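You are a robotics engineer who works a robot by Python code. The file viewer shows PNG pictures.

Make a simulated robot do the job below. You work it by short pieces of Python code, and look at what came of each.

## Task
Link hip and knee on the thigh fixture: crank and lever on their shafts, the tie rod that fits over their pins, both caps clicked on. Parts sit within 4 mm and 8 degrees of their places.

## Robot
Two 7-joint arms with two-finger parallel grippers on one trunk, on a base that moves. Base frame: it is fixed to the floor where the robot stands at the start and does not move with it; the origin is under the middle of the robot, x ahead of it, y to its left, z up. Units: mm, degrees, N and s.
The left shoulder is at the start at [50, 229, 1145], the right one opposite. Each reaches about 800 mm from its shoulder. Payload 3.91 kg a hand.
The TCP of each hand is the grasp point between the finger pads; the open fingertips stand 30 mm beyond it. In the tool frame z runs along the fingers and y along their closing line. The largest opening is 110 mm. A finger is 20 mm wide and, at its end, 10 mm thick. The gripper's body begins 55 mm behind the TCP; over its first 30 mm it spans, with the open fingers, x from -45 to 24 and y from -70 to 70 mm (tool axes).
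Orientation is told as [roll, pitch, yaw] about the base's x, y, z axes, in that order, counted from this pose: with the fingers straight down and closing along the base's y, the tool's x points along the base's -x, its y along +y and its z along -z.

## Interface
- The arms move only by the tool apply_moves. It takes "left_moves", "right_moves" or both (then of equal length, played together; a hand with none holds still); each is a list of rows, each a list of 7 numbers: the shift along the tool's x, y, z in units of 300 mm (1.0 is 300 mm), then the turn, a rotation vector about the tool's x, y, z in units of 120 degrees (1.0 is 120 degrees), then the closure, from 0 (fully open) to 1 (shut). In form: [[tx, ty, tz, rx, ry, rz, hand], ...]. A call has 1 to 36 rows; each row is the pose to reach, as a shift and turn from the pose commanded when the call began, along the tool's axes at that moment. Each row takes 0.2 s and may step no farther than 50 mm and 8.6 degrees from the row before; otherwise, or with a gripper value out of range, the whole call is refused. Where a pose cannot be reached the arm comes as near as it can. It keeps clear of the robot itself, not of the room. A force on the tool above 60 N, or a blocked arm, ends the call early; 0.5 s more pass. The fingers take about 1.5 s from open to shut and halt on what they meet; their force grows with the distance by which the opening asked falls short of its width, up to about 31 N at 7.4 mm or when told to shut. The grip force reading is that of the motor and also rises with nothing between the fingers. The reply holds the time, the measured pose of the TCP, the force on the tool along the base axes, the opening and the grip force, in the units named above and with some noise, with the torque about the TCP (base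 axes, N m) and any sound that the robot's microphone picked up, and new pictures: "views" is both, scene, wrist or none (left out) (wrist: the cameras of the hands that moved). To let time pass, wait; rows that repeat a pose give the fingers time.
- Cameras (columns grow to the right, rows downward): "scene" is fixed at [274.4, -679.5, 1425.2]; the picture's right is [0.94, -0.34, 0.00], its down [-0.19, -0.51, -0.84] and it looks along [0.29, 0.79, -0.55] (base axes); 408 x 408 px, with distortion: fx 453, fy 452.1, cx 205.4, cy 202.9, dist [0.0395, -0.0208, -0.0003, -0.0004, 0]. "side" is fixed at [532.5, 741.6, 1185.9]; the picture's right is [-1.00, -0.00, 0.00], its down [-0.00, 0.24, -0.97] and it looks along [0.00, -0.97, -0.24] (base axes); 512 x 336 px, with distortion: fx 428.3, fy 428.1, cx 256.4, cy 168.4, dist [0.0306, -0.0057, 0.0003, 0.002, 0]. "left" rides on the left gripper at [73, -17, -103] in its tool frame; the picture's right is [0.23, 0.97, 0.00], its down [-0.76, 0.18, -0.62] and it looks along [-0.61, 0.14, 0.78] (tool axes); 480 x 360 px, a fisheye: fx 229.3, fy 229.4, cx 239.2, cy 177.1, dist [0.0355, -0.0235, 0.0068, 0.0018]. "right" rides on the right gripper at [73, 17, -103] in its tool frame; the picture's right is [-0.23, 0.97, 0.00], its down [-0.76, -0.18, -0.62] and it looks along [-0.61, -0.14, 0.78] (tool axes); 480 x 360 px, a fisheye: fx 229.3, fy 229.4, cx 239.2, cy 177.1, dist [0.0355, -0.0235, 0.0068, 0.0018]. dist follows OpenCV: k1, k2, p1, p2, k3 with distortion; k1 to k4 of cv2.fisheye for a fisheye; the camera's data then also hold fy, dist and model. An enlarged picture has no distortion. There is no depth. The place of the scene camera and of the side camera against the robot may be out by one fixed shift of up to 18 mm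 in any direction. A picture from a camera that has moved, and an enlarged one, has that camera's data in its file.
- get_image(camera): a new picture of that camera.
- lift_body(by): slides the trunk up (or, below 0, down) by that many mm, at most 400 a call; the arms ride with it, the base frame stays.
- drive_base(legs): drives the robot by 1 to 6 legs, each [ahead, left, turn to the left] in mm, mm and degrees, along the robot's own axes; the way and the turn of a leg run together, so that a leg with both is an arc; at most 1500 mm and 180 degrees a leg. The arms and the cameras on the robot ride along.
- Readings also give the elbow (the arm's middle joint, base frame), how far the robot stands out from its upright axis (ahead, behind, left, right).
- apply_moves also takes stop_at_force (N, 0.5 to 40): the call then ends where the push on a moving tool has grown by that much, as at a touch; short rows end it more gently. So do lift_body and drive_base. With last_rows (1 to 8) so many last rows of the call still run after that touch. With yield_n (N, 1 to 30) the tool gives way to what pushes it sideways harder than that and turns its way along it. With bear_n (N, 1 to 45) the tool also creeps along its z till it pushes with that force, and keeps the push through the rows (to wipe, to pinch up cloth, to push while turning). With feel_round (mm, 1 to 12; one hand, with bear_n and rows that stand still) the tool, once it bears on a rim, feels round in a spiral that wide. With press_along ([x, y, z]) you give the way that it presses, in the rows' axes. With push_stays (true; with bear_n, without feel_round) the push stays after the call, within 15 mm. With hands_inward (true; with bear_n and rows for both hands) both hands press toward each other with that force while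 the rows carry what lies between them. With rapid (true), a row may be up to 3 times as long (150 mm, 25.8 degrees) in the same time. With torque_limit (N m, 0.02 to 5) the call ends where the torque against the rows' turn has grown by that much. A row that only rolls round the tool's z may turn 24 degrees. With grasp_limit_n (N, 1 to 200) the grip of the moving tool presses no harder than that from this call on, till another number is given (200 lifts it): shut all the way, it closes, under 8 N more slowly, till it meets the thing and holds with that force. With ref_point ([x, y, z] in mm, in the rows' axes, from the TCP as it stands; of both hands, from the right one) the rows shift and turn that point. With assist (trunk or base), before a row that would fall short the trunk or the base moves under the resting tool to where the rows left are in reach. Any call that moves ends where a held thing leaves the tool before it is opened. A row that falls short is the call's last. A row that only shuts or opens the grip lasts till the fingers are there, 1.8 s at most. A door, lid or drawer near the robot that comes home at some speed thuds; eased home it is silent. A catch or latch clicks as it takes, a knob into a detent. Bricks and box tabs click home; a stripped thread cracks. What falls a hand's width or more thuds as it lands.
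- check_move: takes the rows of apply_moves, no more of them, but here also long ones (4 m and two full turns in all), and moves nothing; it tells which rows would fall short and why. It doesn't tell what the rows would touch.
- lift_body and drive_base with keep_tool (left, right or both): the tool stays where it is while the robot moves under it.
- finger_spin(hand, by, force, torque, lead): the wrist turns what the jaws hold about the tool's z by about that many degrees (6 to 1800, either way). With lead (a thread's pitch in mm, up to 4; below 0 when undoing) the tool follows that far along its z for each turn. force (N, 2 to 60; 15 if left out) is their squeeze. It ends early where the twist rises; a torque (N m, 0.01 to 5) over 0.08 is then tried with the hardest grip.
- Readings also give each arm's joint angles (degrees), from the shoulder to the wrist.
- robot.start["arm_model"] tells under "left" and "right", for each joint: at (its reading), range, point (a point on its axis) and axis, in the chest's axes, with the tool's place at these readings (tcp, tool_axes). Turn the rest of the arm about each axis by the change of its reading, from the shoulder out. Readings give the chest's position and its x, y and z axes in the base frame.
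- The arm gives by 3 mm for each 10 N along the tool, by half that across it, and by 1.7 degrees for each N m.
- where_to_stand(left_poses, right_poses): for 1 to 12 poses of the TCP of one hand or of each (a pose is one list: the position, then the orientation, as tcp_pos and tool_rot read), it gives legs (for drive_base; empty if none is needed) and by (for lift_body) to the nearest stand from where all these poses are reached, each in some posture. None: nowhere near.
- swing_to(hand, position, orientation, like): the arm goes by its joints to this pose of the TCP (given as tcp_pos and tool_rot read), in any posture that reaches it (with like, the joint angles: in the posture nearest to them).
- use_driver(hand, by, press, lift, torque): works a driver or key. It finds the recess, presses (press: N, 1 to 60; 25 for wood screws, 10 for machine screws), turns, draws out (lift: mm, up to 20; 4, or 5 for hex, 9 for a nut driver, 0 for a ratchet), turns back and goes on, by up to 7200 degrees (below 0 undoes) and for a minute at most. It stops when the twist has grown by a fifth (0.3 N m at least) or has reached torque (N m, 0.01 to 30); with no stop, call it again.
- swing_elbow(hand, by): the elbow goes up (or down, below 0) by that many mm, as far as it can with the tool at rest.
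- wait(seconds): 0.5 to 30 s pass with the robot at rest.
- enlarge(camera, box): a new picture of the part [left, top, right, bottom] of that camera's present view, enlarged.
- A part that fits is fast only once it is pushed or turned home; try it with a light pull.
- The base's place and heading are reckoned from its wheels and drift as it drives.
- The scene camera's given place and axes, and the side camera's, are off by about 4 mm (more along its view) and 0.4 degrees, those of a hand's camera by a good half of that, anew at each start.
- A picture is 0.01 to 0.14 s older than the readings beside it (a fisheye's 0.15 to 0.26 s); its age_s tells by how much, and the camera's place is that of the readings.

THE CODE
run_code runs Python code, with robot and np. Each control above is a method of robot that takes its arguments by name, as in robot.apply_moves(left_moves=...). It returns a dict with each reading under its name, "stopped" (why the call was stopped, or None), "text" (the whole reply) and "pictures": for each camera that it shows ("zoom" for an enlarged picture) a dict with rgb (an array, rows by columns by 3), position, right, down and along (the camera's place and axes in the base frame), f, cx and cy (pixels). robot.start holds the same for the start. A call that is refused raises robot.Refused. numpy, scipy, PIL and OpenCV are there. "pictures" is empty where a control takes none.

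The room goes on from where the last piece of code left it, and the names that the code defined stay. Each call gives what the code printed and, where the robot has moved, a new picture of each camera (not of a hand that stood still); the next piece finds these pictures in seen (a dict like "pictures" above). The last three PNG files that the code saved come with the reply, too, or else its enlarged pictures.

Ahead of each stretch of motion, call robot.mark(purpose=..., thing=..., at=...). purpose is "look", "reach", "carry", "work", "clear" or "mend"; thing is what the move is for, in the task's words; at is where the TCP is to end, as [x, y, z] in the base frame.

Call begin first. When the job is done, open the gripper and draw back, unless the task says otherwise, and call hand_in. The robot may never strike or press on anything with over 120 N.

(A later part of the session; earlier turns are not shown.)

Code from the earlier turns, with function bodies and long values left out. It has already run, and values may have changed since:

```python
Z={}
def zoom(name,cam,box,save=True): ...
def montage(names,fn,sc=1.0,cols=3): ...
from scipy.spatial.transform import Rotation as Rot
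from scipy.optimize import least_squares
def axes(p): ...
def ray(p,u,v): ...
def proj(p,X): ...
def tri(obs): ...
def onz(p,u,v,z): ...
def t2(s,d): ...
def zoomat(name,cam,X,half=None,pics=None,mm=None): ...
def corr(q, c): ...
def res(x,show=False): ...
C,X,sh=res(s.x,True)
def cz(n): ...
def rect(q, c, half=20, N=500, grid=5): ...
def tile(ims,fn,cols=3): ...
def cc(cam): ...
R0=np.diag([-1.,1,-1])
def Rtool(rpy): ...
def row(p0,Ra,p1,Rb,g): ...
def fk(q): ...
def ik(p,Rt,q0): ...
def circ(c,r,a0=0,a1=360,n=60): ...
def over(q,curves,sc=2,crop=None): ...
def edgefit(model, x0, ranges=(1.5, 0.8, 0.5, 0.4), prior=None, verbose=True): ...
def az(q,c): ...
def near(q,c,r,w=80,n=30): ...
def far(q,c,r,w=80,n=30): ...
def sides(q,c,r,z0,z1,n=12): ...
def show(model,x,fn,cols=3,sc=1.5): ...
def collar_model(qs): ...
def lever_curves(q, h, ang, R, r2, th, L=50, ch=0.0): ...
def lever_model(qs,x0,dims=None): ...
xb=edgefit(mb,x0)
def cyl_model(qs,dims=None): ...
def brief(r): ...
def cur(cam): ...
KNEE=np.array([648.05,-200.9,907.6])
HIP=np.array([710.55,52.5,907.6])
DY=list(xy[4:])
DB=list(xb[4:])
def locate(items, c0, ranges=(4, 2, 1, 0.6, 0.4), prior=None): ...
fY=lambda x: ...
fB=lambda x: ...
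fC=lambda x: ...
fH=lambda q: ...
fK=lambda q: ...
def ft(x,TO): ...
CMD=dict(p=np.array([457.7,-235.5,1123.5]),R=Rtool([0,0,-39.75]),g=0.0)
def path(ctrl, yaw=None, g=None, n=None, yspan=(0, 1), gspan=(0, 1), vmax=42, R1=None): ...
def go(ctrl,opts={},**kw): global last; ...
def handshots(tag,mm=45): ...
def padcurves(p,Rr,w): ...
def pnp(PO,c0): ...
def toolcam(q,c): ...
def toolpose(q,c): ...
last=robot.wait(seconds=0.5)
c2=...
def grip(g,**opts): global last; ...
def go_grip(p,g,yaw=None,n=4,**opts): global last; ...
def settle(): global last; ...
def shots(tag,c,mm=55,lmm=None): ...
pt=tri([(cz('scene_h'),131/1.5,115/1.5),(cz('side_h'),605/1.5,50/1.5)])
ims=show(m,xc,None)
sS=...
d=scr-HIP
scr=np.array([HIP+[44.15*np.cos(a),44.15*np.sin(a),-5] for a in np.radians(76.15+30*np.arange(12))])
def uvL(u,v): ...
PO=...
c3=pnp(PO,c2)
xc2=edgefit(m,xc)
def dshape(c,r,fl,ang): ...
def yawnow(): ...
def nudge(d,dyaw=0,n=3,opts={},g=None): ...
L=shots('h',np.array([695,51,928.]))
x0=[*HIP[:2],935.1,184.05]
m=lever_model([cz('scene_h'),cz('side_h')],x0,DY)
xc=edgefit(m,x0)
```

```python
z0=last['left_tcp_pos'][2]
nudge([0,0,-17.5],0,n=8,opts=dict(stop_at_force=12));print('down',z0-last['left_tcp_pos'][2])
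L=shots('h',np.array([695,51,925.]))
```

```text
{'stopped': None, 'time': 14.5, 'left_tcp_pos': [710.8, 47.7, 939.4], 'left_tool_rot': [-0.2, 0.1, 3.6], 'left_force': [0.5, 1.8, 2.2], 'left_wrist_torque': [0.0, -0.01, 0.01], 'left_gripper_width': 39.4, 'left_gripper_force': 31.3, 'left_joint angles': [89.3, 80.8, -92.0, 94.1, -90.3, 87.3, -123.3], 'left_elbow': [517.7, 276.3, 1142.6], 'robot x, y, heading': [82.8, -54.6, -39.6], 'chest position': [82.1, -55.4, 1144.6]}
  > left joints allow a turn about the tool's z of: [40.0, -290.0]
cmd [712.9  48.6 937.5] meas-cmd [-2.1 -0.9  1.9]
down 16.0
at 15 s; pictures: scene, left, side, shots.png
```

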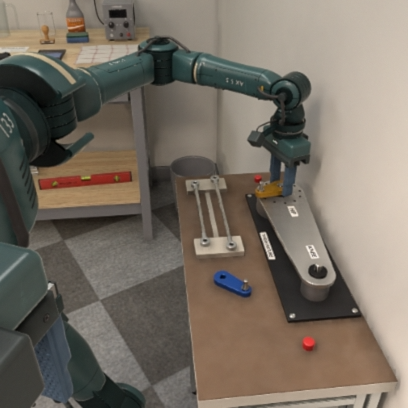

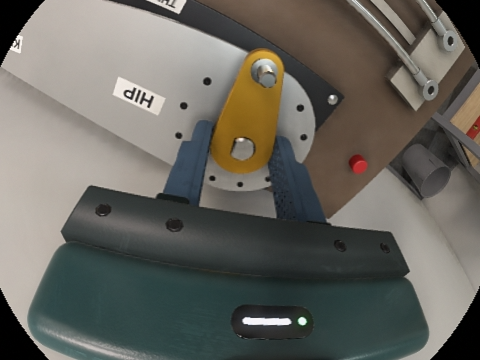

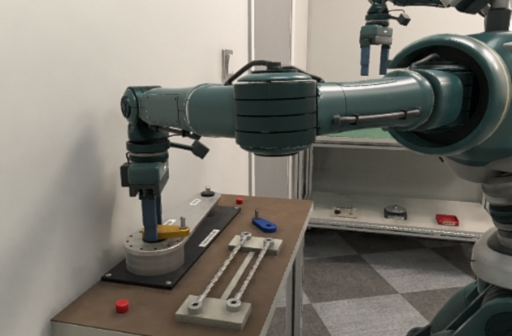

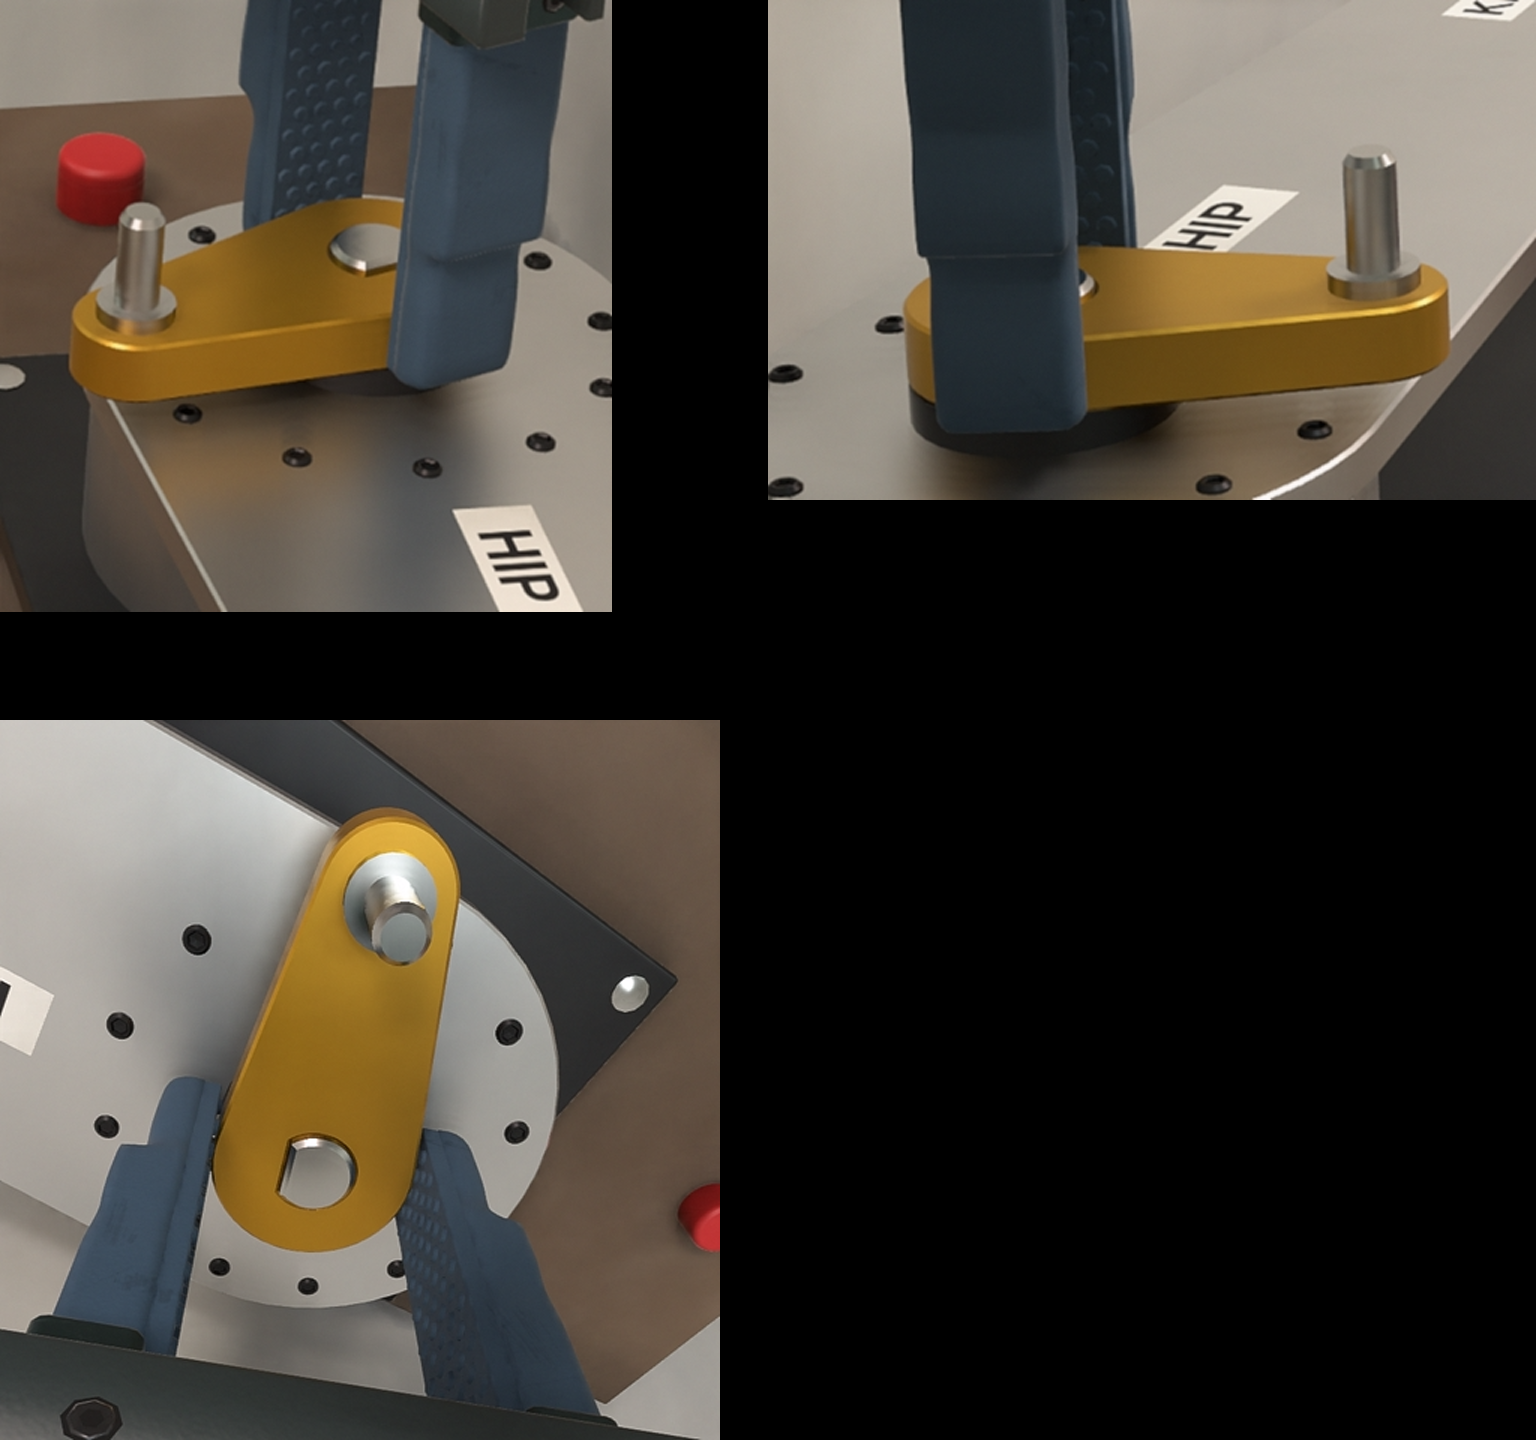

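```python
x0=[*HIP[:2],919.3,184.5]
xc=edgefit(lever_model([cz('scene_h'),cz('side_h')],x0,DY),x0)
robot.mark(purpose='work',thing='crank',at=[710.5,47.5,939])
nudge([0,0,-4],0,n=3);settle()
L=shots('h',np.array([695,51,925.]))
xc=edgefit(lever_model([cz('scene_h'),cz('side_h')],x0,DY),x0)
import os;os.remove('shots.png')
```

```text
fit [710.43  52.56 919.65 184.32] med 0.104 used 0.73
{'stopped': None, 'time': 15.3, 'left_tcp_pos': [710.7, 47.7, 939.3], 'left_tool_rot': [-0.3, 0.0, 3.6], 'left_force': [-0.7, 4.4, 12.3], 'left_wrist_torque': [0.03, 0.06, -0.05], 'left_gripper_width': 39.5, 'left_gripper_force': 30.9, 'left_joint angles': [89.9, 80.7, -93.1, 93.9, -90.2, 86.6, -123.5], 'left_elbow': [515.8, 272.3, 1143.4], 'robot x, y, heading': [82.8, -54.6, -39.6], 'chest position': [82.3, -54.8, 1145.9]}
  > left joints allow a turn about the tool's z of: [40.0, -290.0]
cmd [712.9  48.6 933.5] meas-cmd [-2.2 -0.9  5.8]
settled [710.7, 47.7, 939.3] [-0.2, 0.0, 3.6] F [0.38, 4.24, 12.19] w 39.0 meas-cmd [0.2 0.5 7.2]
fit [710.48  52.46 919.62 184.13] med 0.112 used 0.73
at 16 s; pictures: scene, side, 175_zoom.png, 176_zoom.png, 177_zoom.png
```

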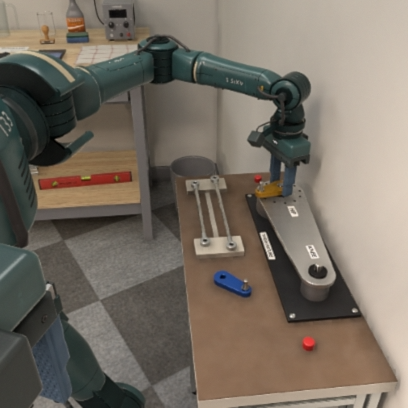

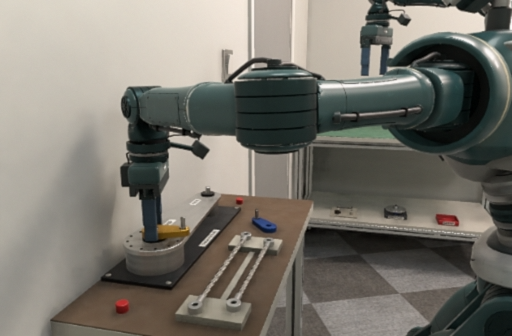

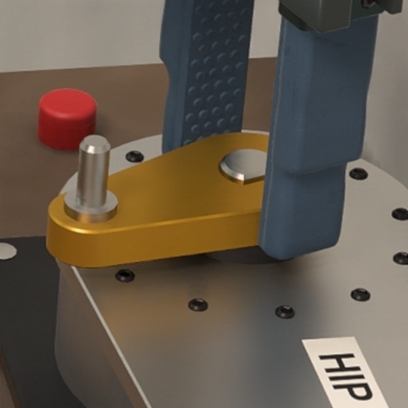

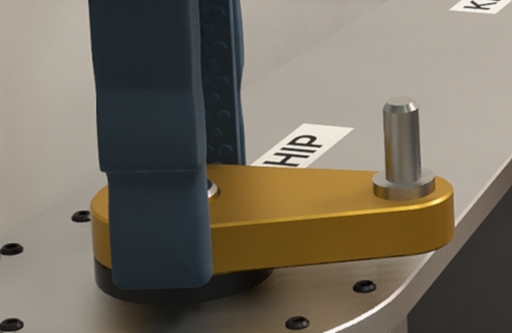

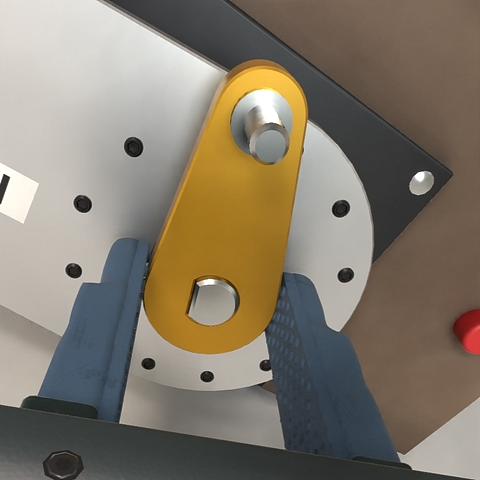

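```python
Rm=Rot.from_euler('z',-0.62,degrees=True).as_matrix()
def m2c(p):
    p=np.array(p,float);d=Rm@np.r_[p[:2]-[506.6,-278.0],0]/1.003
    return np.array([506.1+d[0],-278.3+d[1],p[2]-0.8])
def release(up,g):
    global last
    rows=[[0,0,-up/600,0,0,0,CMD['g']],[0,0,-up/300,0,0,0,CMD['g']],[0,0,-up/300,0,0,0,g]]
    last=robot.apply_moves(left_moves=rows);CMD['p']=CMD['p']+CMD['R']@[0,0,-up];CMD['g']=g;brief(last)
robot.mark(purpose='clear',thing='crank',at=[710.5,47.5,940])
release(4.5,0.52)
if last['left_gripper_width']>48:
    robot.mark(purpose='reach',thing='lever',at=[507.5,-116,881])
    tgt=m2c([xb[0],xb[1],903])
    ctrl=[CMD['p']+[0,0,130],tgt+[0,0,150],tgt]
    kw=dict(yaw=120.9,yspan=(0.1,0.95))
    rows,_,pts=path(ctrl,**kw);print(len(rows),pts.round(0)[:10]);ck=robot.check_move(left_moves=rows)['text'];print(ck)
    if 'every row' in ck:
        go(ctrl,**kw);settle()
        L=shots('b',np.array([518,-128,868.]),55)
```

```text
{'stopped': None, 'time': 16.7, 'left_tcp_pos': [710.9, 47.6, 937.2], 'left_tool_rot': [-0.2, 0.0, 3.6], 'left_force': [-0.6, -0.6, 0.0], 'left_wrist_torque': [0.02, 0.0, 0.01], 'left_gripper_width': 53.1, 'left_gripper_force': 0.1, 'left_joint angles': [89.7, 80.9, -93.1, 94.2, -90.3, 86.5, -123.3], 'left_elbow': [514.8, 278.0, 1142.5], 'robot x, y, heading': [82.8, -54.6, -39.7], 'chest position': [82.1, -56.1, 1147.3]}
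  > left joints allow a turn about the tool's z of: [40.0, -290.0]
26 [[ 713.   49.  940.]
 [ 713.   48.  944.]
 [ 712.   48.  952.]
 [ 710.   47.  962.]
 [ 707.   44.  973.]
 [ 701.   39.  986.]
 [ 693.   32.  998.]
 [ 682.   23. 1008.]
 [ 668.   13. 1016.]
 [ 653.    1. 1022.]]
every row is in reach
{'stopped': None, 'time': 22.3, 'left_tcp_pos': [507.0, -115.0, 902.6], 'left_tool_rot': [0.0, 0.0, 120.7], 'left_force': [0.2, 0.0, -0.7], 'left_wrist_torque': [0.01, 0.01, -0.01], 'left_gripper_width': 53.1, 'left_gripper_force': 0.0, 'left_joint angles': [88.1, 60.0, -98.9, 124.7, -96.8, 81.9, 45.7], 'left_elbow': [564.2, 177.9, 1133.6], 'robot x, y, heading': [82.8, -54.6, -39.6], 'chest position': [82.0, -56.6, 1145.6]}
  > left joints allow a turn about the tool's z of: [210.0, -120.0]
cmd [ 510.06 -114.51  902.2 ] meas-cmd [-3.06 -0.49  0.4 ]
settled [506.9, -115.1, 902.7] [0.0, 0.0, 120.7] F [-0.27, -0.36, -0.12] w 53.1 meas-cmd [-0.76  0.81  1.9 ]
at 23 s; pictures: scene, left, side, shots.png
```

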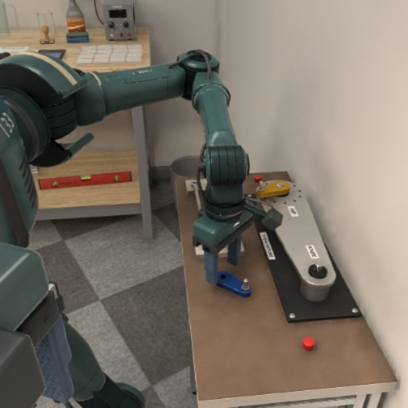

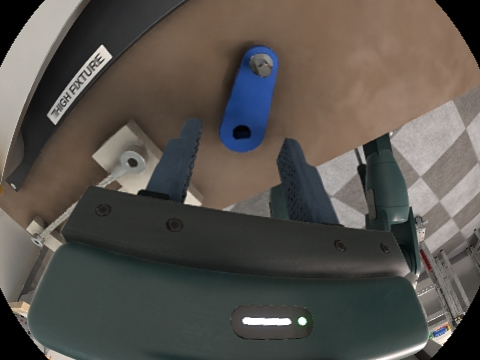

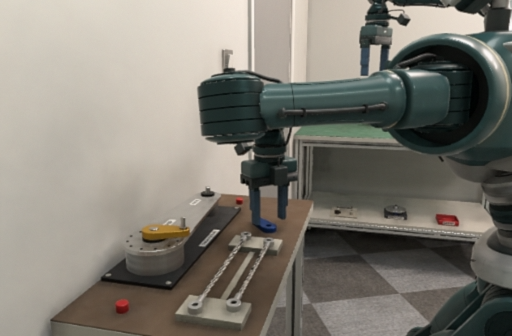

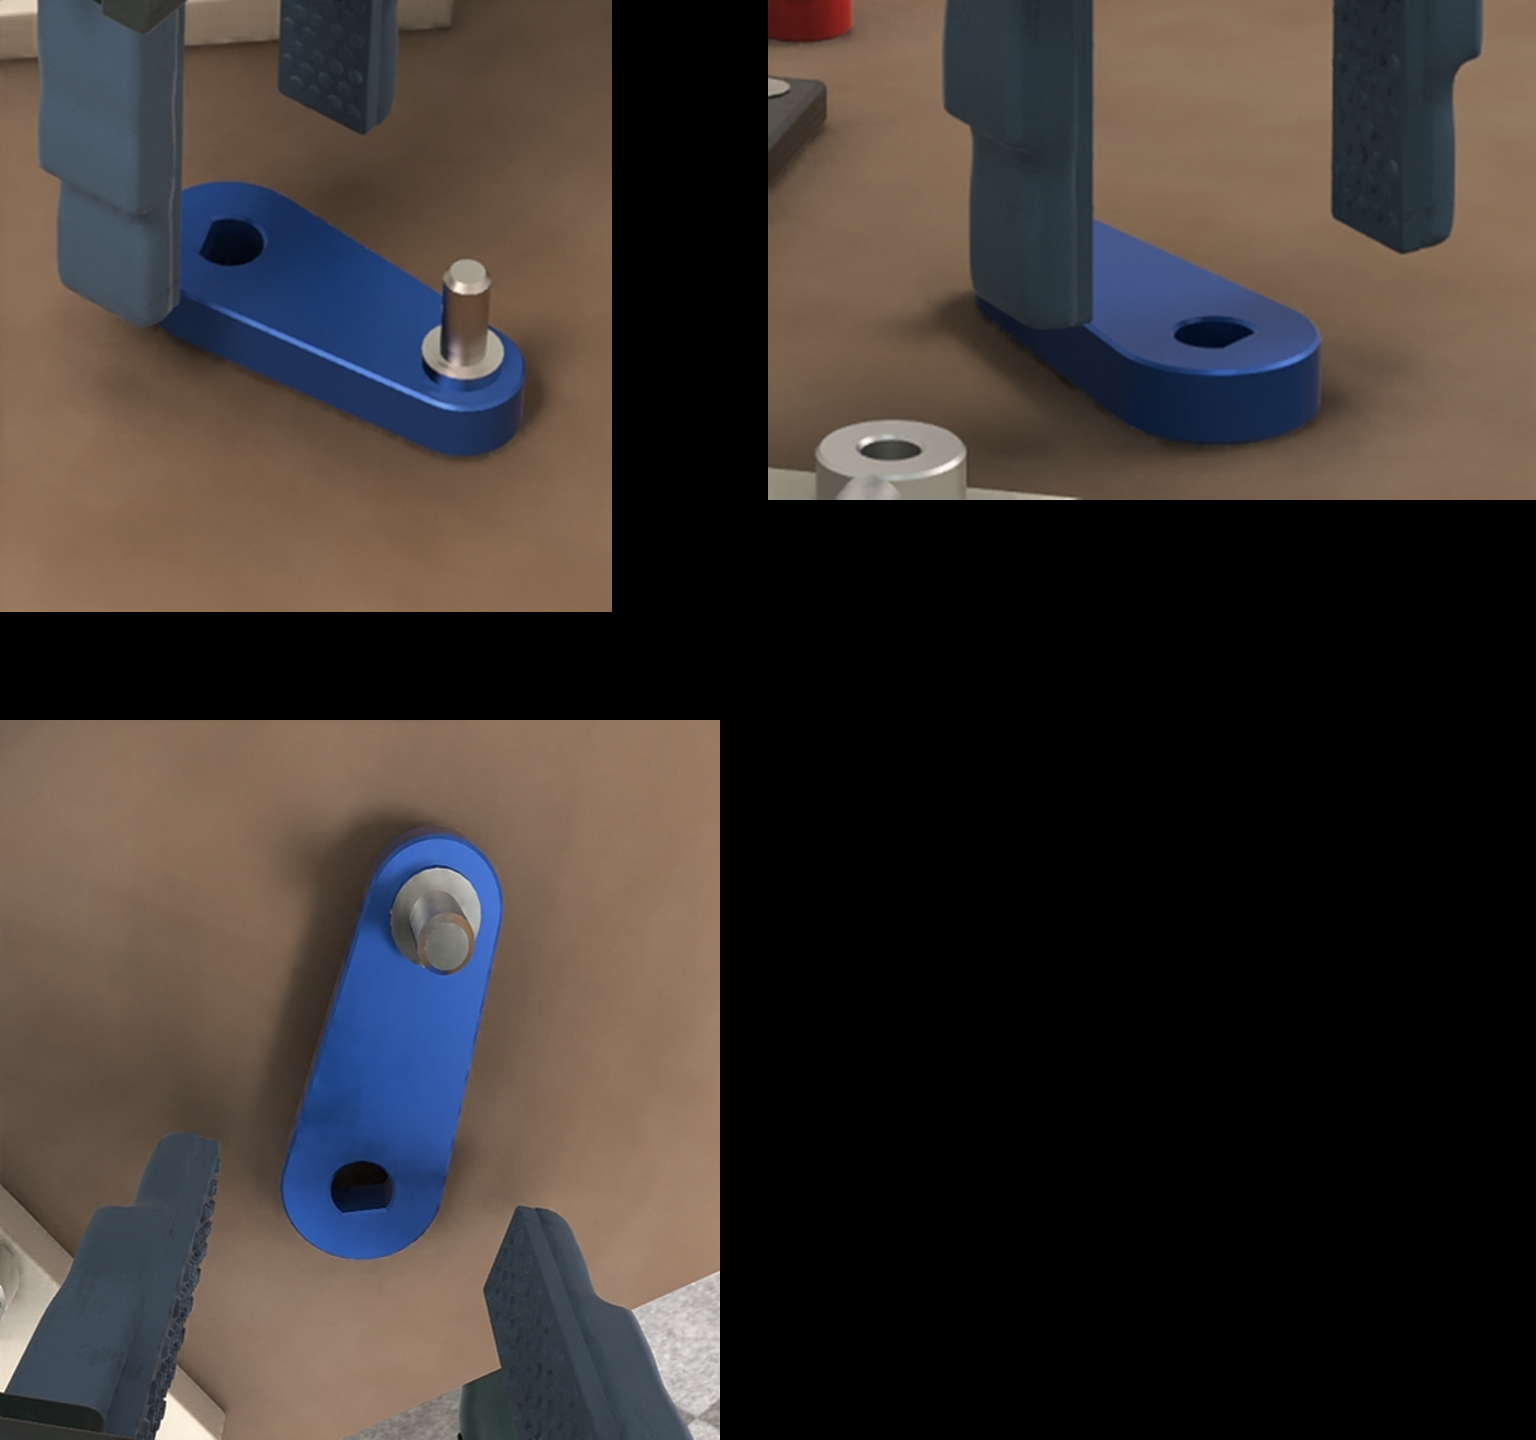

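```python
def uvS(u,v): return ((u+.5)/1.5-.5,(v+.5)/1.5-.5)
def uvD(u,v): return ((u-768+.5)/1.5-.5,(v+.5)/1.5-.5)
w=53.1/2+.7
T_=[(cz('scene_b'),(-10,-w,30),uvS(277,92)),(cz('scene_b'),(10,-w,30),uvS(362,136)),(cz('side_b'),(10,w,30),uvD(1332,217)),(cz('side_b'),(-10,w,30),uvD(1402,253)),(cz('side_b'),(-10,-w,30),uvD(1092,323)),(cz('scene_b'),(10,w,30),uvS(180,304))]
s=least_squares(ft,[508.8,-113.7,903,121.6],args=(T_,));print(s.x,s.fun)
d=np.r_[xb[:2],882.2]-s.x[:3];print(d)
if np.abs(d[:2]).max()<3 and np.abs(s.fun).max()<1:
    go_grip(CMD['p']+d,1.0)
    L=shots('g',np.array([518,-128,868.]),55)
    xg=edgefit(lever_model([cz('scene_g'),cz('side_g')],xb[:4],DB),xb[:4])
```

```text
[ 508.78 -113.31  901.96  120.8 ] [-0.25 -0.01  0.42  0.37 -0.34 -0.13 -0.03  0.33  0.38 -0.19 -0.16 -0.39]
[  0.02  -0.37 -19.76]
{'stopped': None, 'time': 24.7, 'left_tcp_pos': [507.5, -115.2, 882.4], 'left_tool_rot': [0.0, -0.1, 120.7], 'left_force': [0.7, -0.1, -0.2], 'left_wrist_torque': [-0.02, -0.02, 0.02], 'left_gripper_width': 31.3, 'left_gripper_force': 30.6, 'left_joint angles': [85.6, 59.5, -100.0, 123.7, -99.6, 79.9, 45.8], 'left_elbow': [567.0, 175.0, 1127.6], 'robot x, y, heading': [82.8, -54.6, -39.6], 'chest position': [82.0, -56.6, 1145.6]}
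  > left joints allow a turn about the tool's z of: [220.0, -120.0]
meas-cmd [-0.18  1.08  1.36]
fit [ 508.76 -113.56  861.26  -58.21] med 0.053 used 0.65
at 25 s; pictures: scene, left, side, shots.png
```

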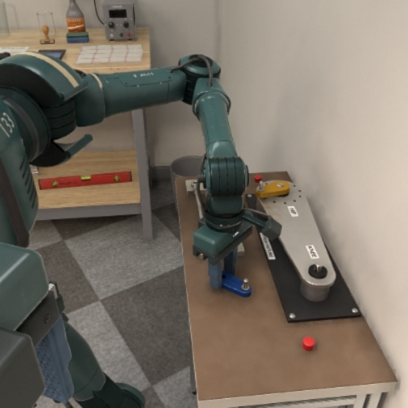

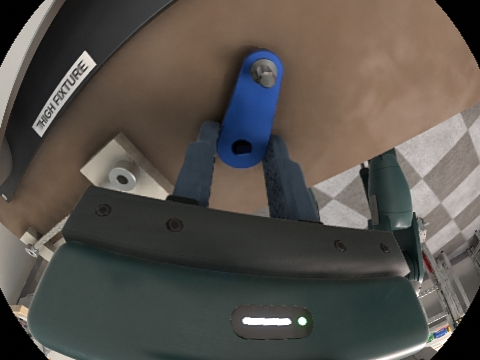

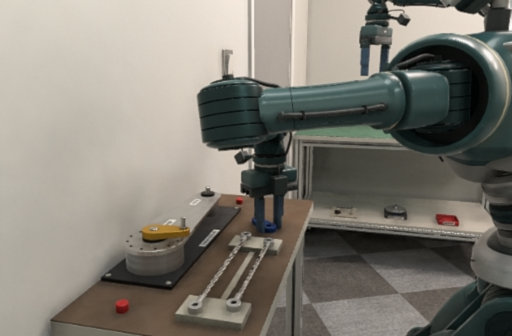

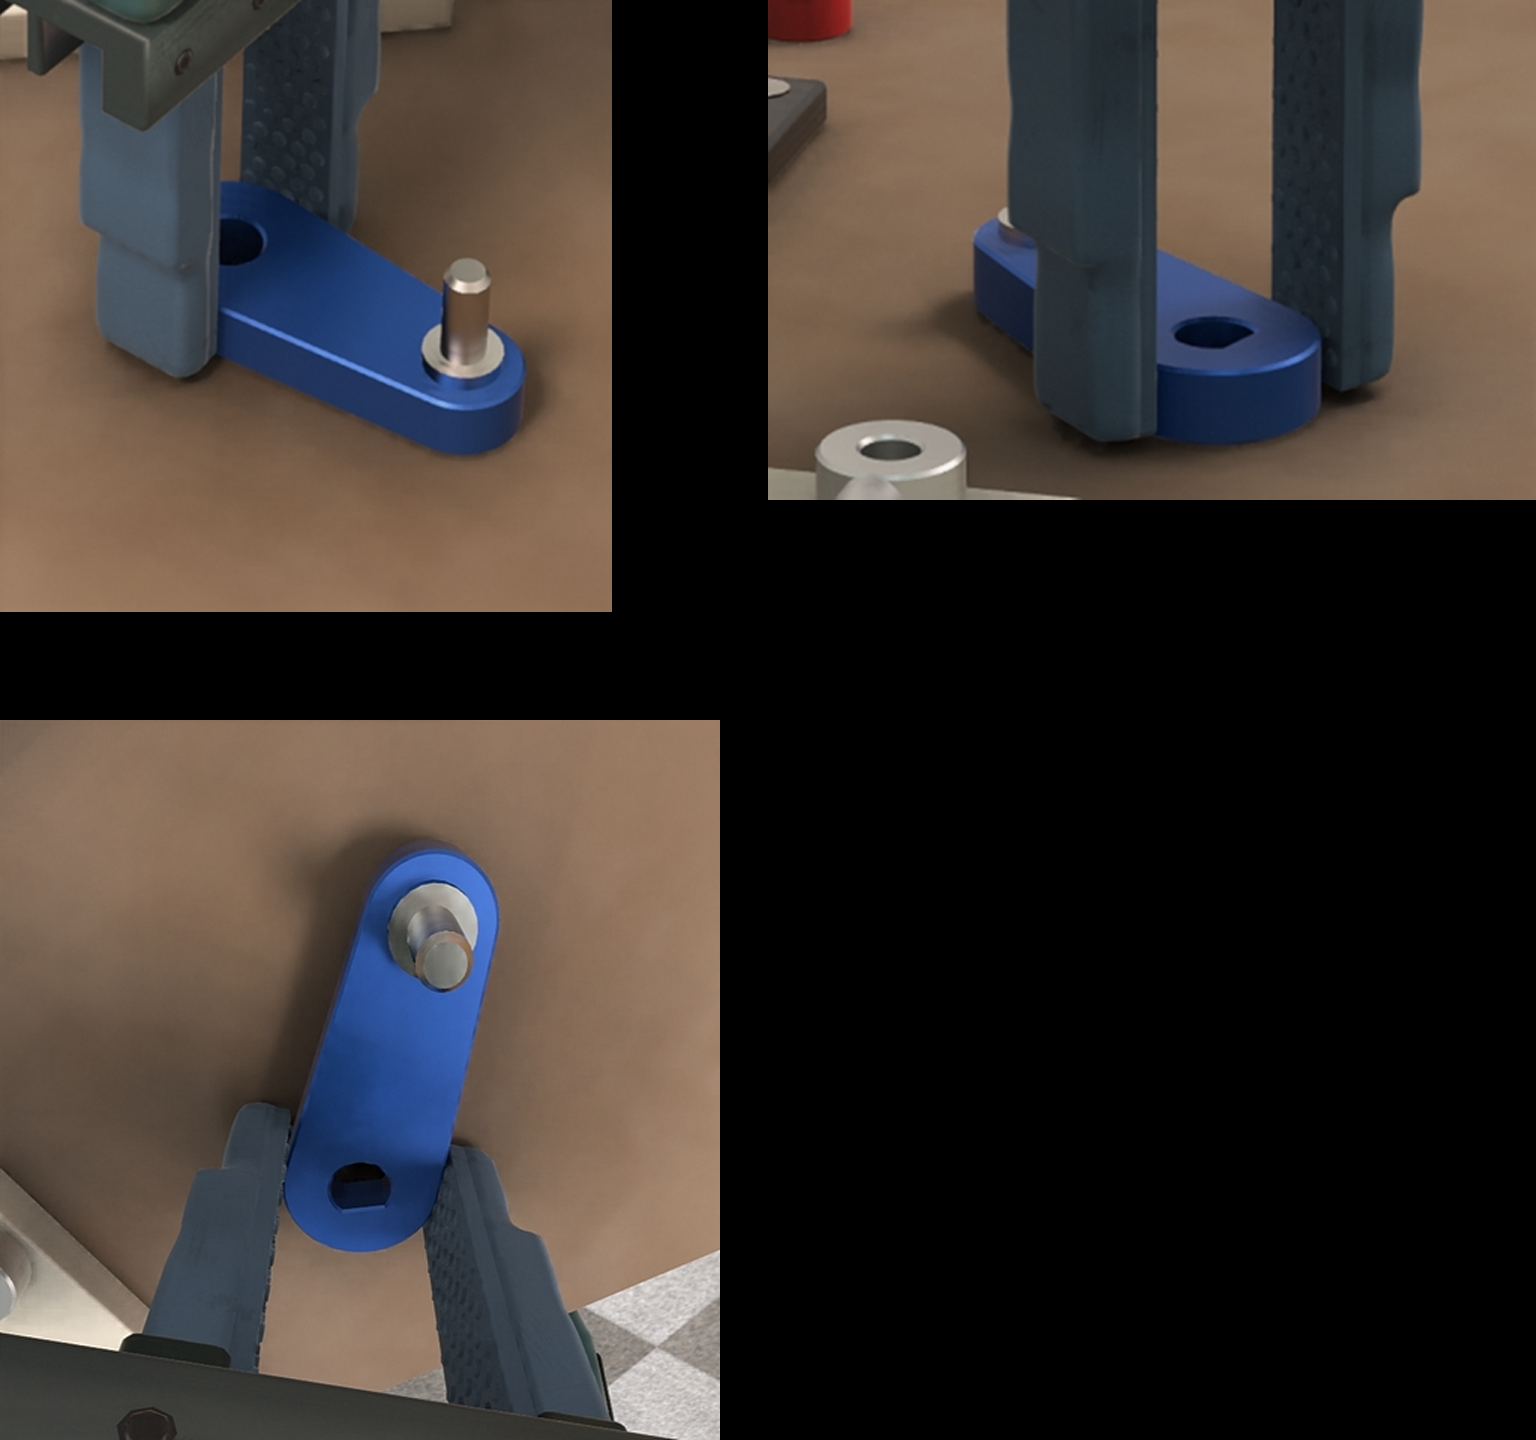

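```python
robot.mark(purpose='carry',thing='lever',at=[645.5,-204,940])
tgt=m2c([KNEE[0],KNEE[1],0]);tgt[2]=958.0
ctrl=[CMD['p']+[0,0,115],tgt+[0,0,60],tgt];kw=dict(yaw=3.3,yspan=(0.05,0.95))
rows,_,pts=path(ctrl,**kw);print(len(rows),pts.round(0)[::2]);ck=robot.check_move(left_moves=rows)['text'];print(ck)
if 'every row' in ck:
    go(ctrl,**kw);settle()
    L=shots('k',np.array([632,-202,926.]))
    x0=[*KNEE[:2],937,184.2]
    m=lever_model([cz('scene_k'),cz('side_k')],x0,DB);xc=edgefit(m,x0,ranges=(2.5,1.5,.8,.5,.4));print(xc[:3]-KNEE);tile(show(m,xc,None)+[over(Z['left_k'],[],1.5)],'shots.png',2)
```

```text
24 [[ 510. -115.  884.]
 [ 510. -115.  893.]
 [ 513. -117.  909.]
 [ 519. -121.  930.]
 [ 532. -129.  952.]
 [ 551. -141.  971.]
 [ 574. -156.  984.]
 [ 598. -171.  990.]
 [ 620. -185.  989.]
 [ 638. -197.  981.]
 [ 646. -202.  968.]
 [ 648. -203.  959.]]
every row is in reach
{'stopped': None, 'time': 29.8, 'left_tcp_pos': [645.3, -203.4, 957.3], 'left_tool_rot': [0.1, -0.1, 3.4], 'left_force': [-0.2, 0.3, -1.0], 'left_wrist_torque': [0.02, -0.01, 0.01], 'left_gripper_width': 31.2, 'left_gripper_force': 31.1, 'left_joint angles': [93.2, 43.7, -94.4, 85.0, -87.6, 88.1, -95.7], 'left_elbow': [579.7, 86.3, 1156.6], 'robot x, y, heading': [82.8, -54.6, -39.6], 'chest position': [82.0, -56.6, 1146.1]}
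  > left joints allow a turn about the tool's z of: [70.0, -270.0]
cmd [ 647.95 -202.96  958.  ] meas-cmd [-2.65 -0.44 -0.7 ]
settled [645.4, -203.5, 957.3] [0.1, 0.0, 3.4] F [0.0, -0.03, -1.1] w 31.2 meas-cmd [-0.15  0.86  0.7 ]
fit [ 648.02 -200.75  937.43  184.47] med 0.099 used 0.77
[-0.03  0.15 29.83]
at 30 s; pictures: scene, left, side, shots.png
```

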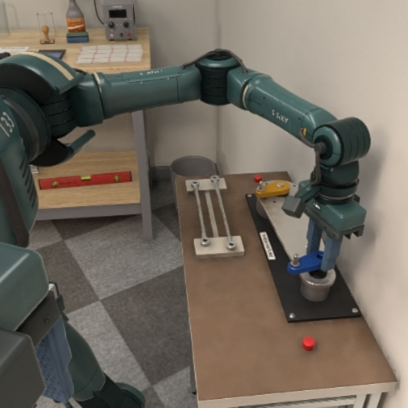

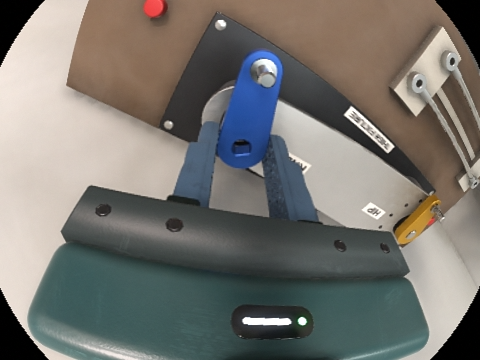

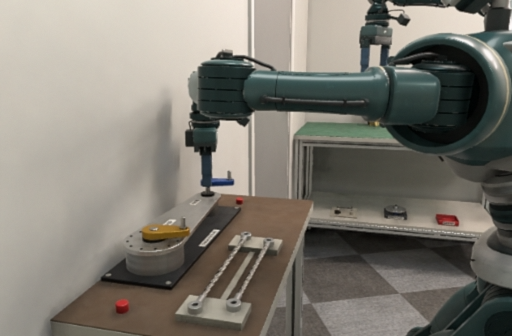

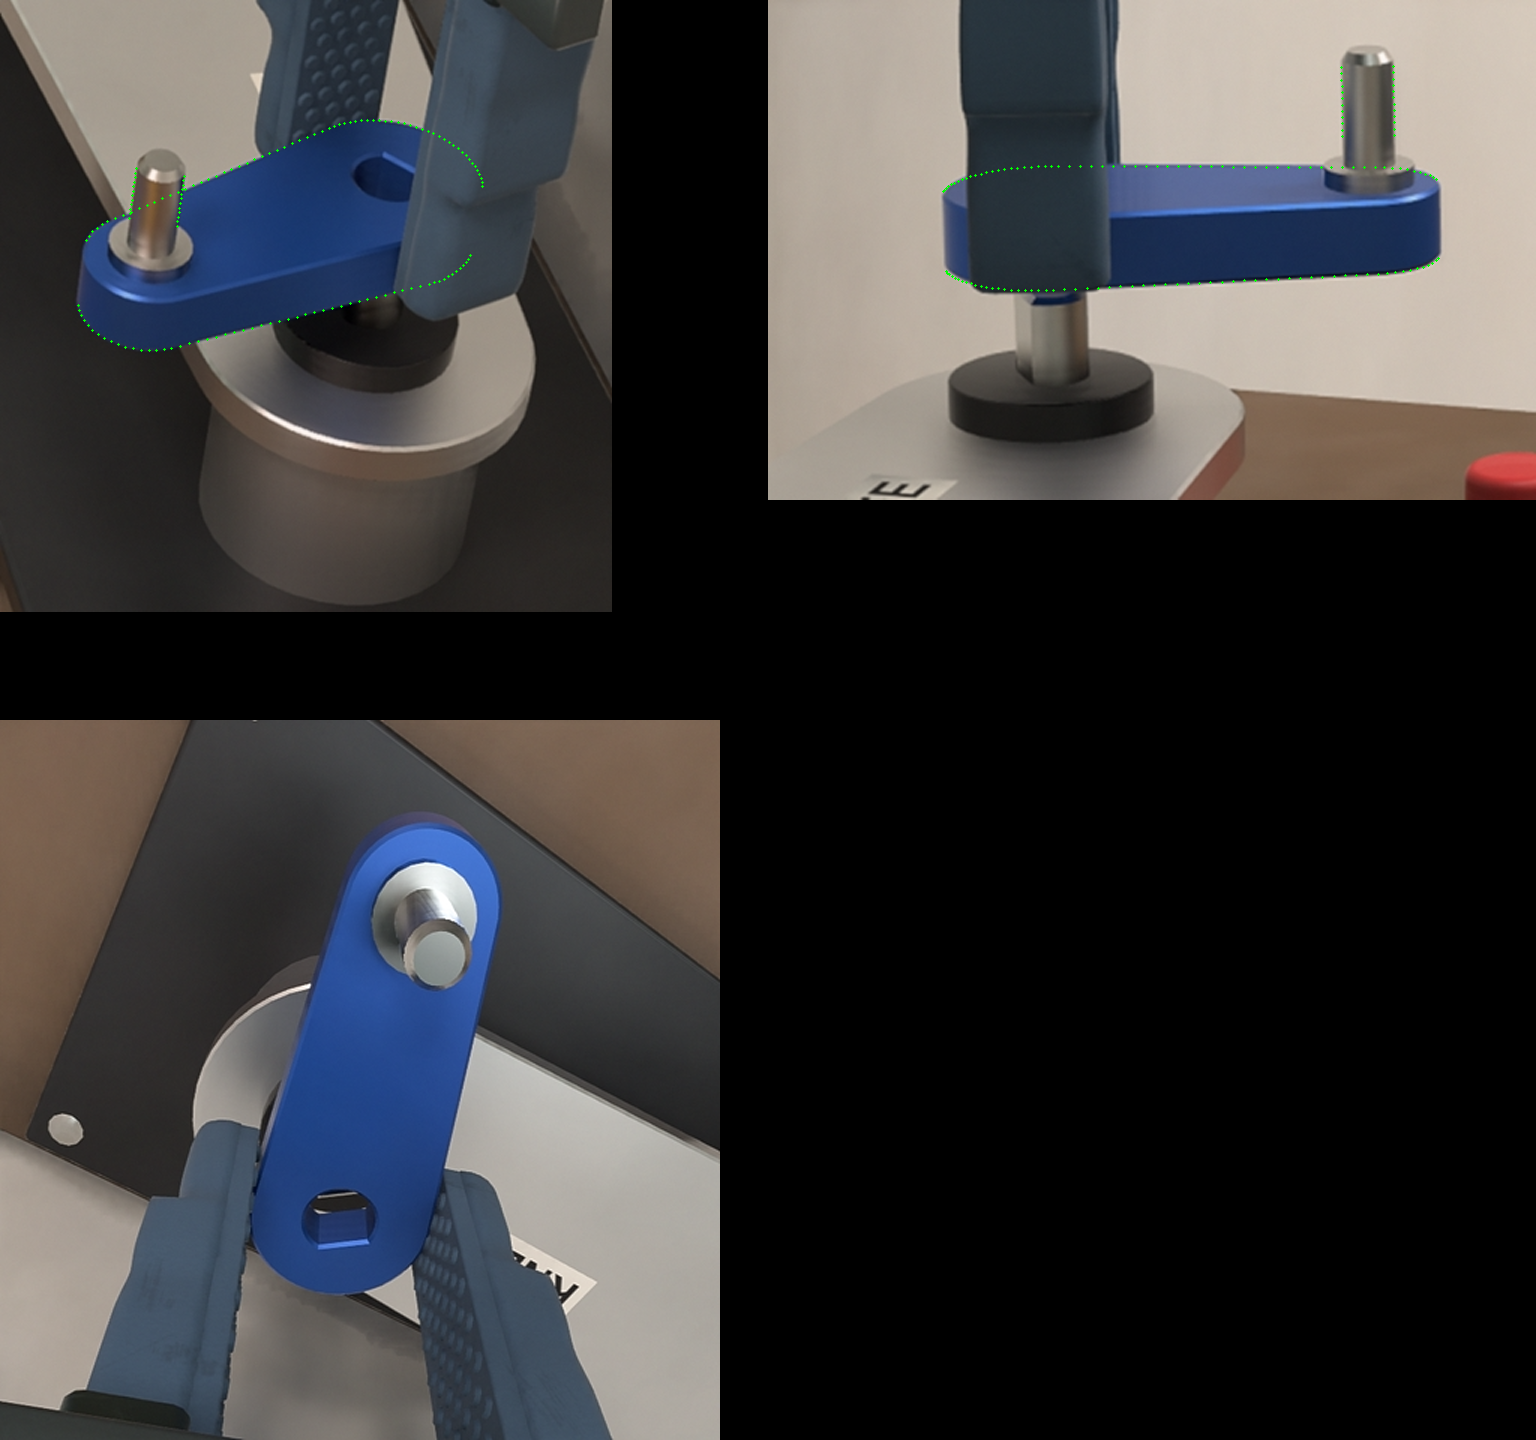

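```python
z0=last['left_tcp_pos'][2]
robot.mark(purpose='work',thing='lever',at=[645.5,-203.5,939])
nudge([0,-0.15,-22.5],-0.25,n=9,opts=dict(stop_at_force=18));print('down',z0-last['left_tcp_pos'][2])
L=shots('k',np.array([632,-202,924.]))
x0=[*KNEE[:2],919.5,184.2]
xc=edgefit(lever_model([cz('scene_k'),cz('side_k')],x0,DB),x0)
```

```text
{'stopped': None, 'time': 32.3, 'left_tcp_pos': [644.8, -201.9, 940.7], 'left_tool_rot': [0.0, 0.0, 3.0], 'left_force': [0.7, 1.6, 9.3], 'left_wrist_torque': [0.09, 0.08, 0.07], 'left_gripper_width': 31.2, 'left_gripper_force': 31.1, 'left_joint angles': [91.3, 43.6, -94.9, 84.7, -88.8, 86.1, -96.1], 'left_elbow': [577.8, 85.5, 1152.2], 'robot x, y, heading': [82.8, -54.6, -39.6], 'chest position': [81.8, -55.2, 1146.3]}
  > left joints allow a turn about the tool's z of: [70.0, -260.0]
cmd [ 647.95 -203.11  935.5 ] meas-cmd [-3.15  1.21  5.2 ]
down 16.59999999999991
fit [ 648.   -201.1   919.43  184.05] med 0.088 used 0.73
at 32 s; pictures: scene, left, side, shots.png
```

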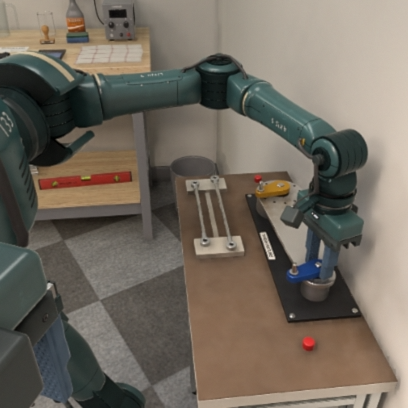

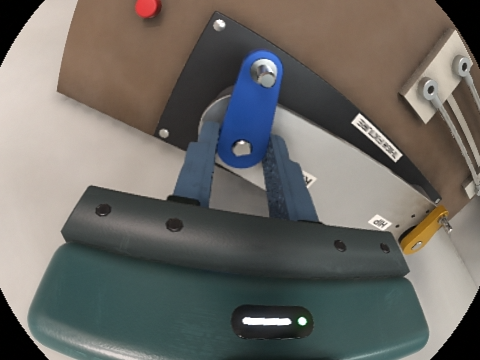

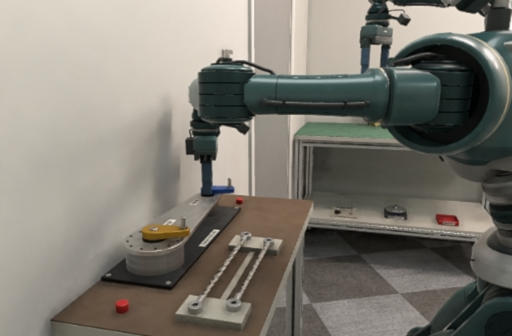

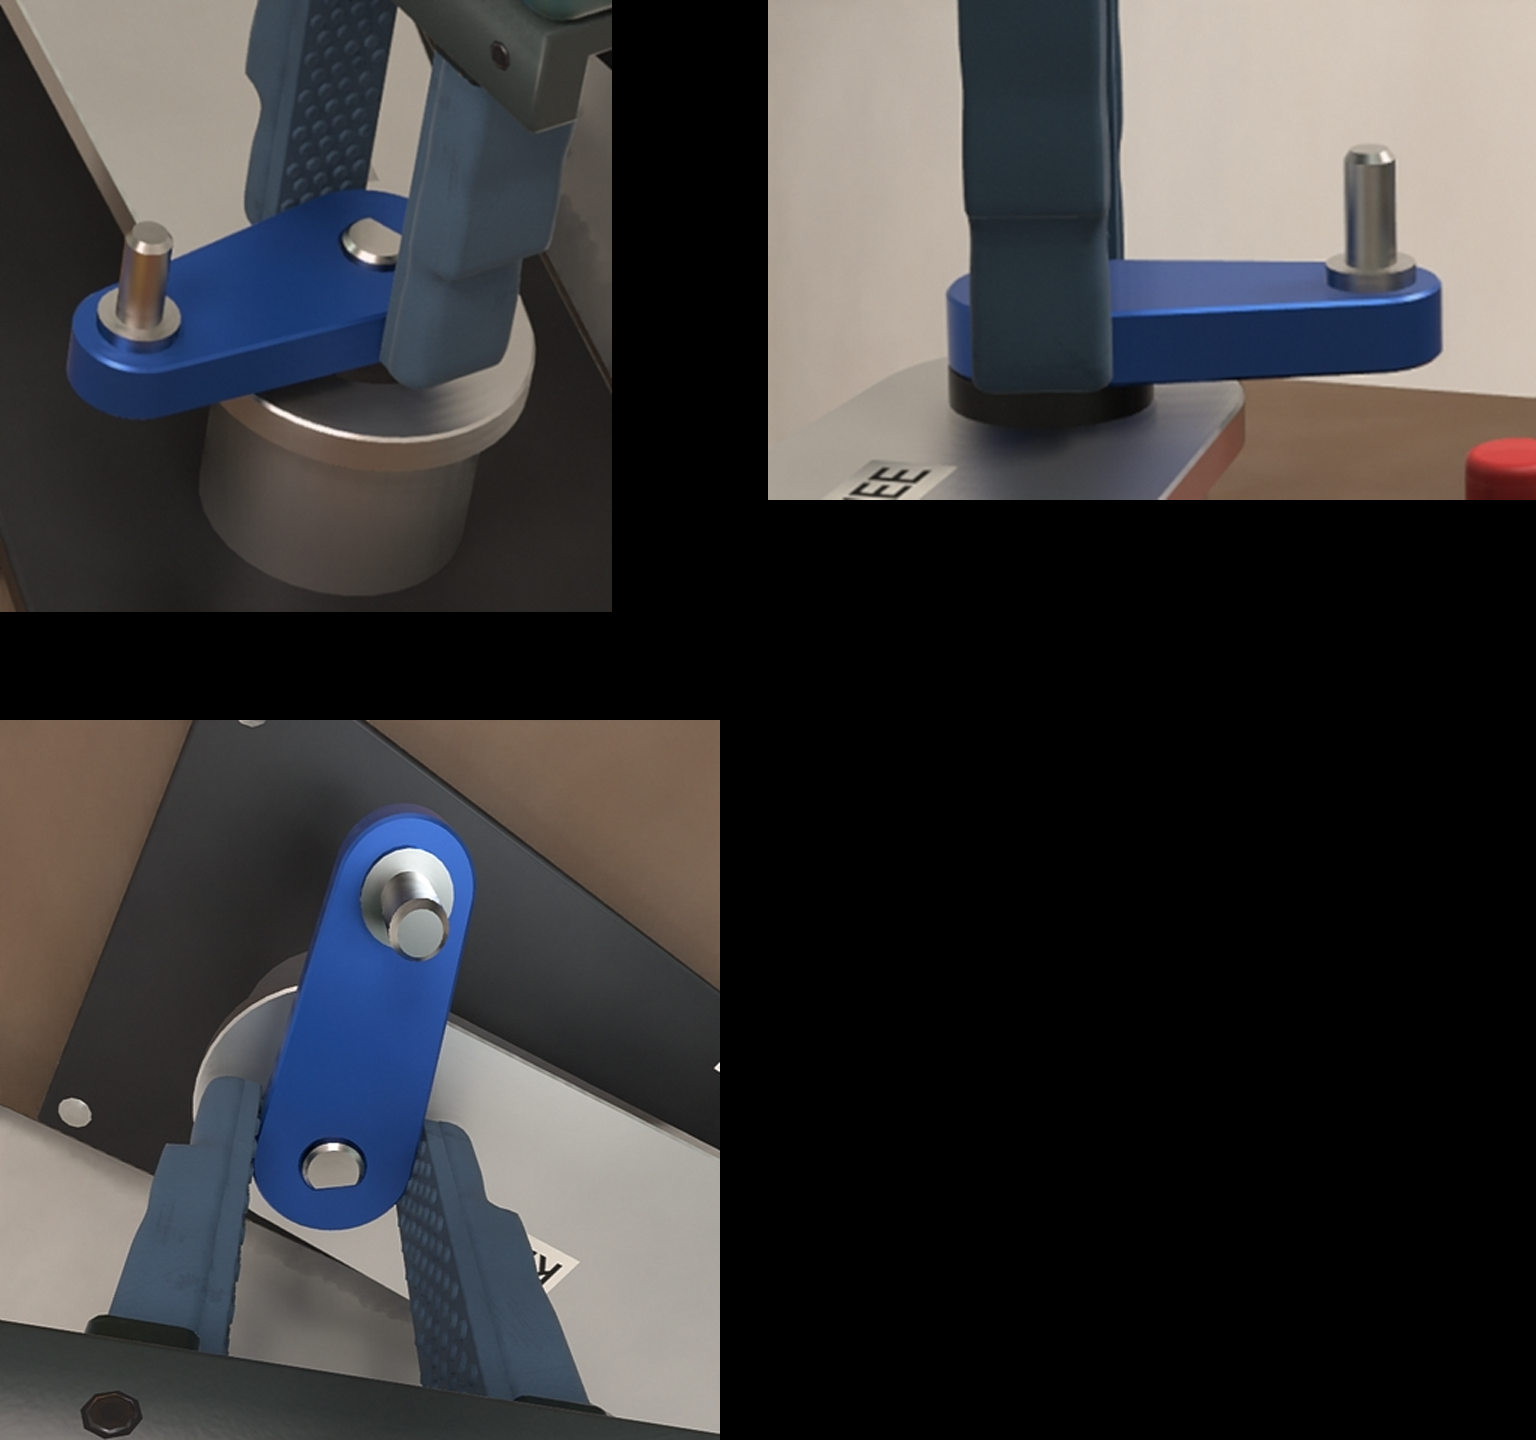

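```python
robot.mark(purpose='clear',thing='lever',at=[645,-202,941])
release(4.0,0.6)
RC=(X['L1']+X['L2'])/2;RA=np.degrees(np.arctan2(*(X['L2']-X['L1'])[[1,0]]));print(RC,RA)
if last['left_gripper_width']>40:
    robot.mark(purpose='reach',thing='tie rod',at=[587.5,80,889])
    tgt=m2c([RC[0],RC[1],908])
    ctrl=[CMD['p']+[0,0,100],tgt+[0,0,120],tgt]
    kw=dict(yaw=RA-0.7,yspan=(0.12,0.95),g=0.73,gspan=(0.35,0.8))
    rows,_,pts=path(ctrl,**kw);print(len(rows),pts.round(0));ck=robot.check_move(left_moves=rows)['text'];print(ck)
    if 'every row' in ck:
        go(ctrl,**kw);settle()
        L=shots('r',np.array([RC[0],RC[1],878.]),40)
        for k,c in(('h',[690,50,922]),('k',[628,-203,922])):
            zoomat('scene_'+k,'scene',np.array(c)+[3,0,-7],mm=50);zoomat('side_'+k,'side',np.array(c)+[0,0,-5],mm=35)
        x0=[*HIP[:2],919.6,184.2];xH=edgefit(lever_model([cz('scene_h'),cz('side_h')],x0,DY),x0)
        x0=[*KNEE[:2],919.5,184.2];xK=edgefit(lever_model([cz('scene_k'),cz('side_k')],x0,DB),x0)
        tile([over(Z[k],[],1.5) for k in['scene_h','side_h','scene_k','side_k']],'a.png',2)
```

```text
{'stopped': None, 'time': 33.5, 'left_tcp_pos': [644.6, -202.2, 940.3], 'left_tool_rot': [0.1, -0.1, 3.0], 'left_force': [0.5, 0.9, -0.7], 'left_wrist_torque': [0.01, -0.01, -0.02], 'left_gripper_width': 44.5, 'left_gripper_force': 0.0, 'left_joint angles': [91.3, 43.6, -94.8, 84.8, -88.8, 86.2, -96.1], 'left_elbow': [577.8, 85.5, 1152.2], 'robot x, y, heading': [82.8, -54.6, -39.6], 'chest position': [81.8, -56.1, 1145.3]}
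  > left joints allow a turn about the tool's z of: [70.0, -270.0]
[587.02  83.09 871.27] 76.14593427659413
16 [[ 648. -203.  944.]
 [ 647. -201.  955.]
 [ 646. -192.  971.]
 [ 642. -174.  986.]
 [ 637. -149.  997.]
 [ 631. -120. 1004.]
 [ 624.  -87. 1007.]
 [ 618.  -54. 1005.]
 [ 611.  -20. 1000.]
 [ 604.   11.  990.]
 [ 599.   38.  976.]
 [ 595.   59.  959.]
 [ 592.   73.  940.]
 [ 591.   79.  923.]
 [ 590.   81.  911.]
 [ 590.   81.  907.]]
every row is in reach
{'stopped': None, 'time': 37.2, 'left_tcp_pos': [588.2, 79.2, 908.0], 'left_tool_rot': [-0.1, 0.1, 75.3], 'left_force': [0.4, 1.0, -0.3], 'left_wrist_torque': [-0.01, -0.04, 0.01], 'left_gripper_width': 29.1, 'left_gripper_force': 0.0, 'left_joint angles': [90.3, 98.4, -99.9, 123.6, -95.3, 81.9, -39.2], 'left_elbow': [448.1, 341.4, 1142.8], 'robot x, y, heading': [82.8, -54.6, -39.6], 'chest position': [82.4, -56.1, 1143.5]}
  > left joints allow a turn about the tool's z of: [130.0, -210.0]
cmd [590.17  80.82 907.2 ] meas-cmd [-1.97 -1.62  0.8 ]
settled [588.0, 79.3, 907.8] [-0.1, 0.1, 75.3] F [0.01, 0.39, 0.03] w 29.1 meas-cmd [ 0.23 -0.12  2.  ]
fit [710.16  52.4  919.81 184.7 ] med 0.129 used 0.82
fit [ 647.19 -200.36  919.35  186.1 ] med 0.097 used 0.37
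at 38 s; pictures: scene, left, side, shots.png, a.png
```

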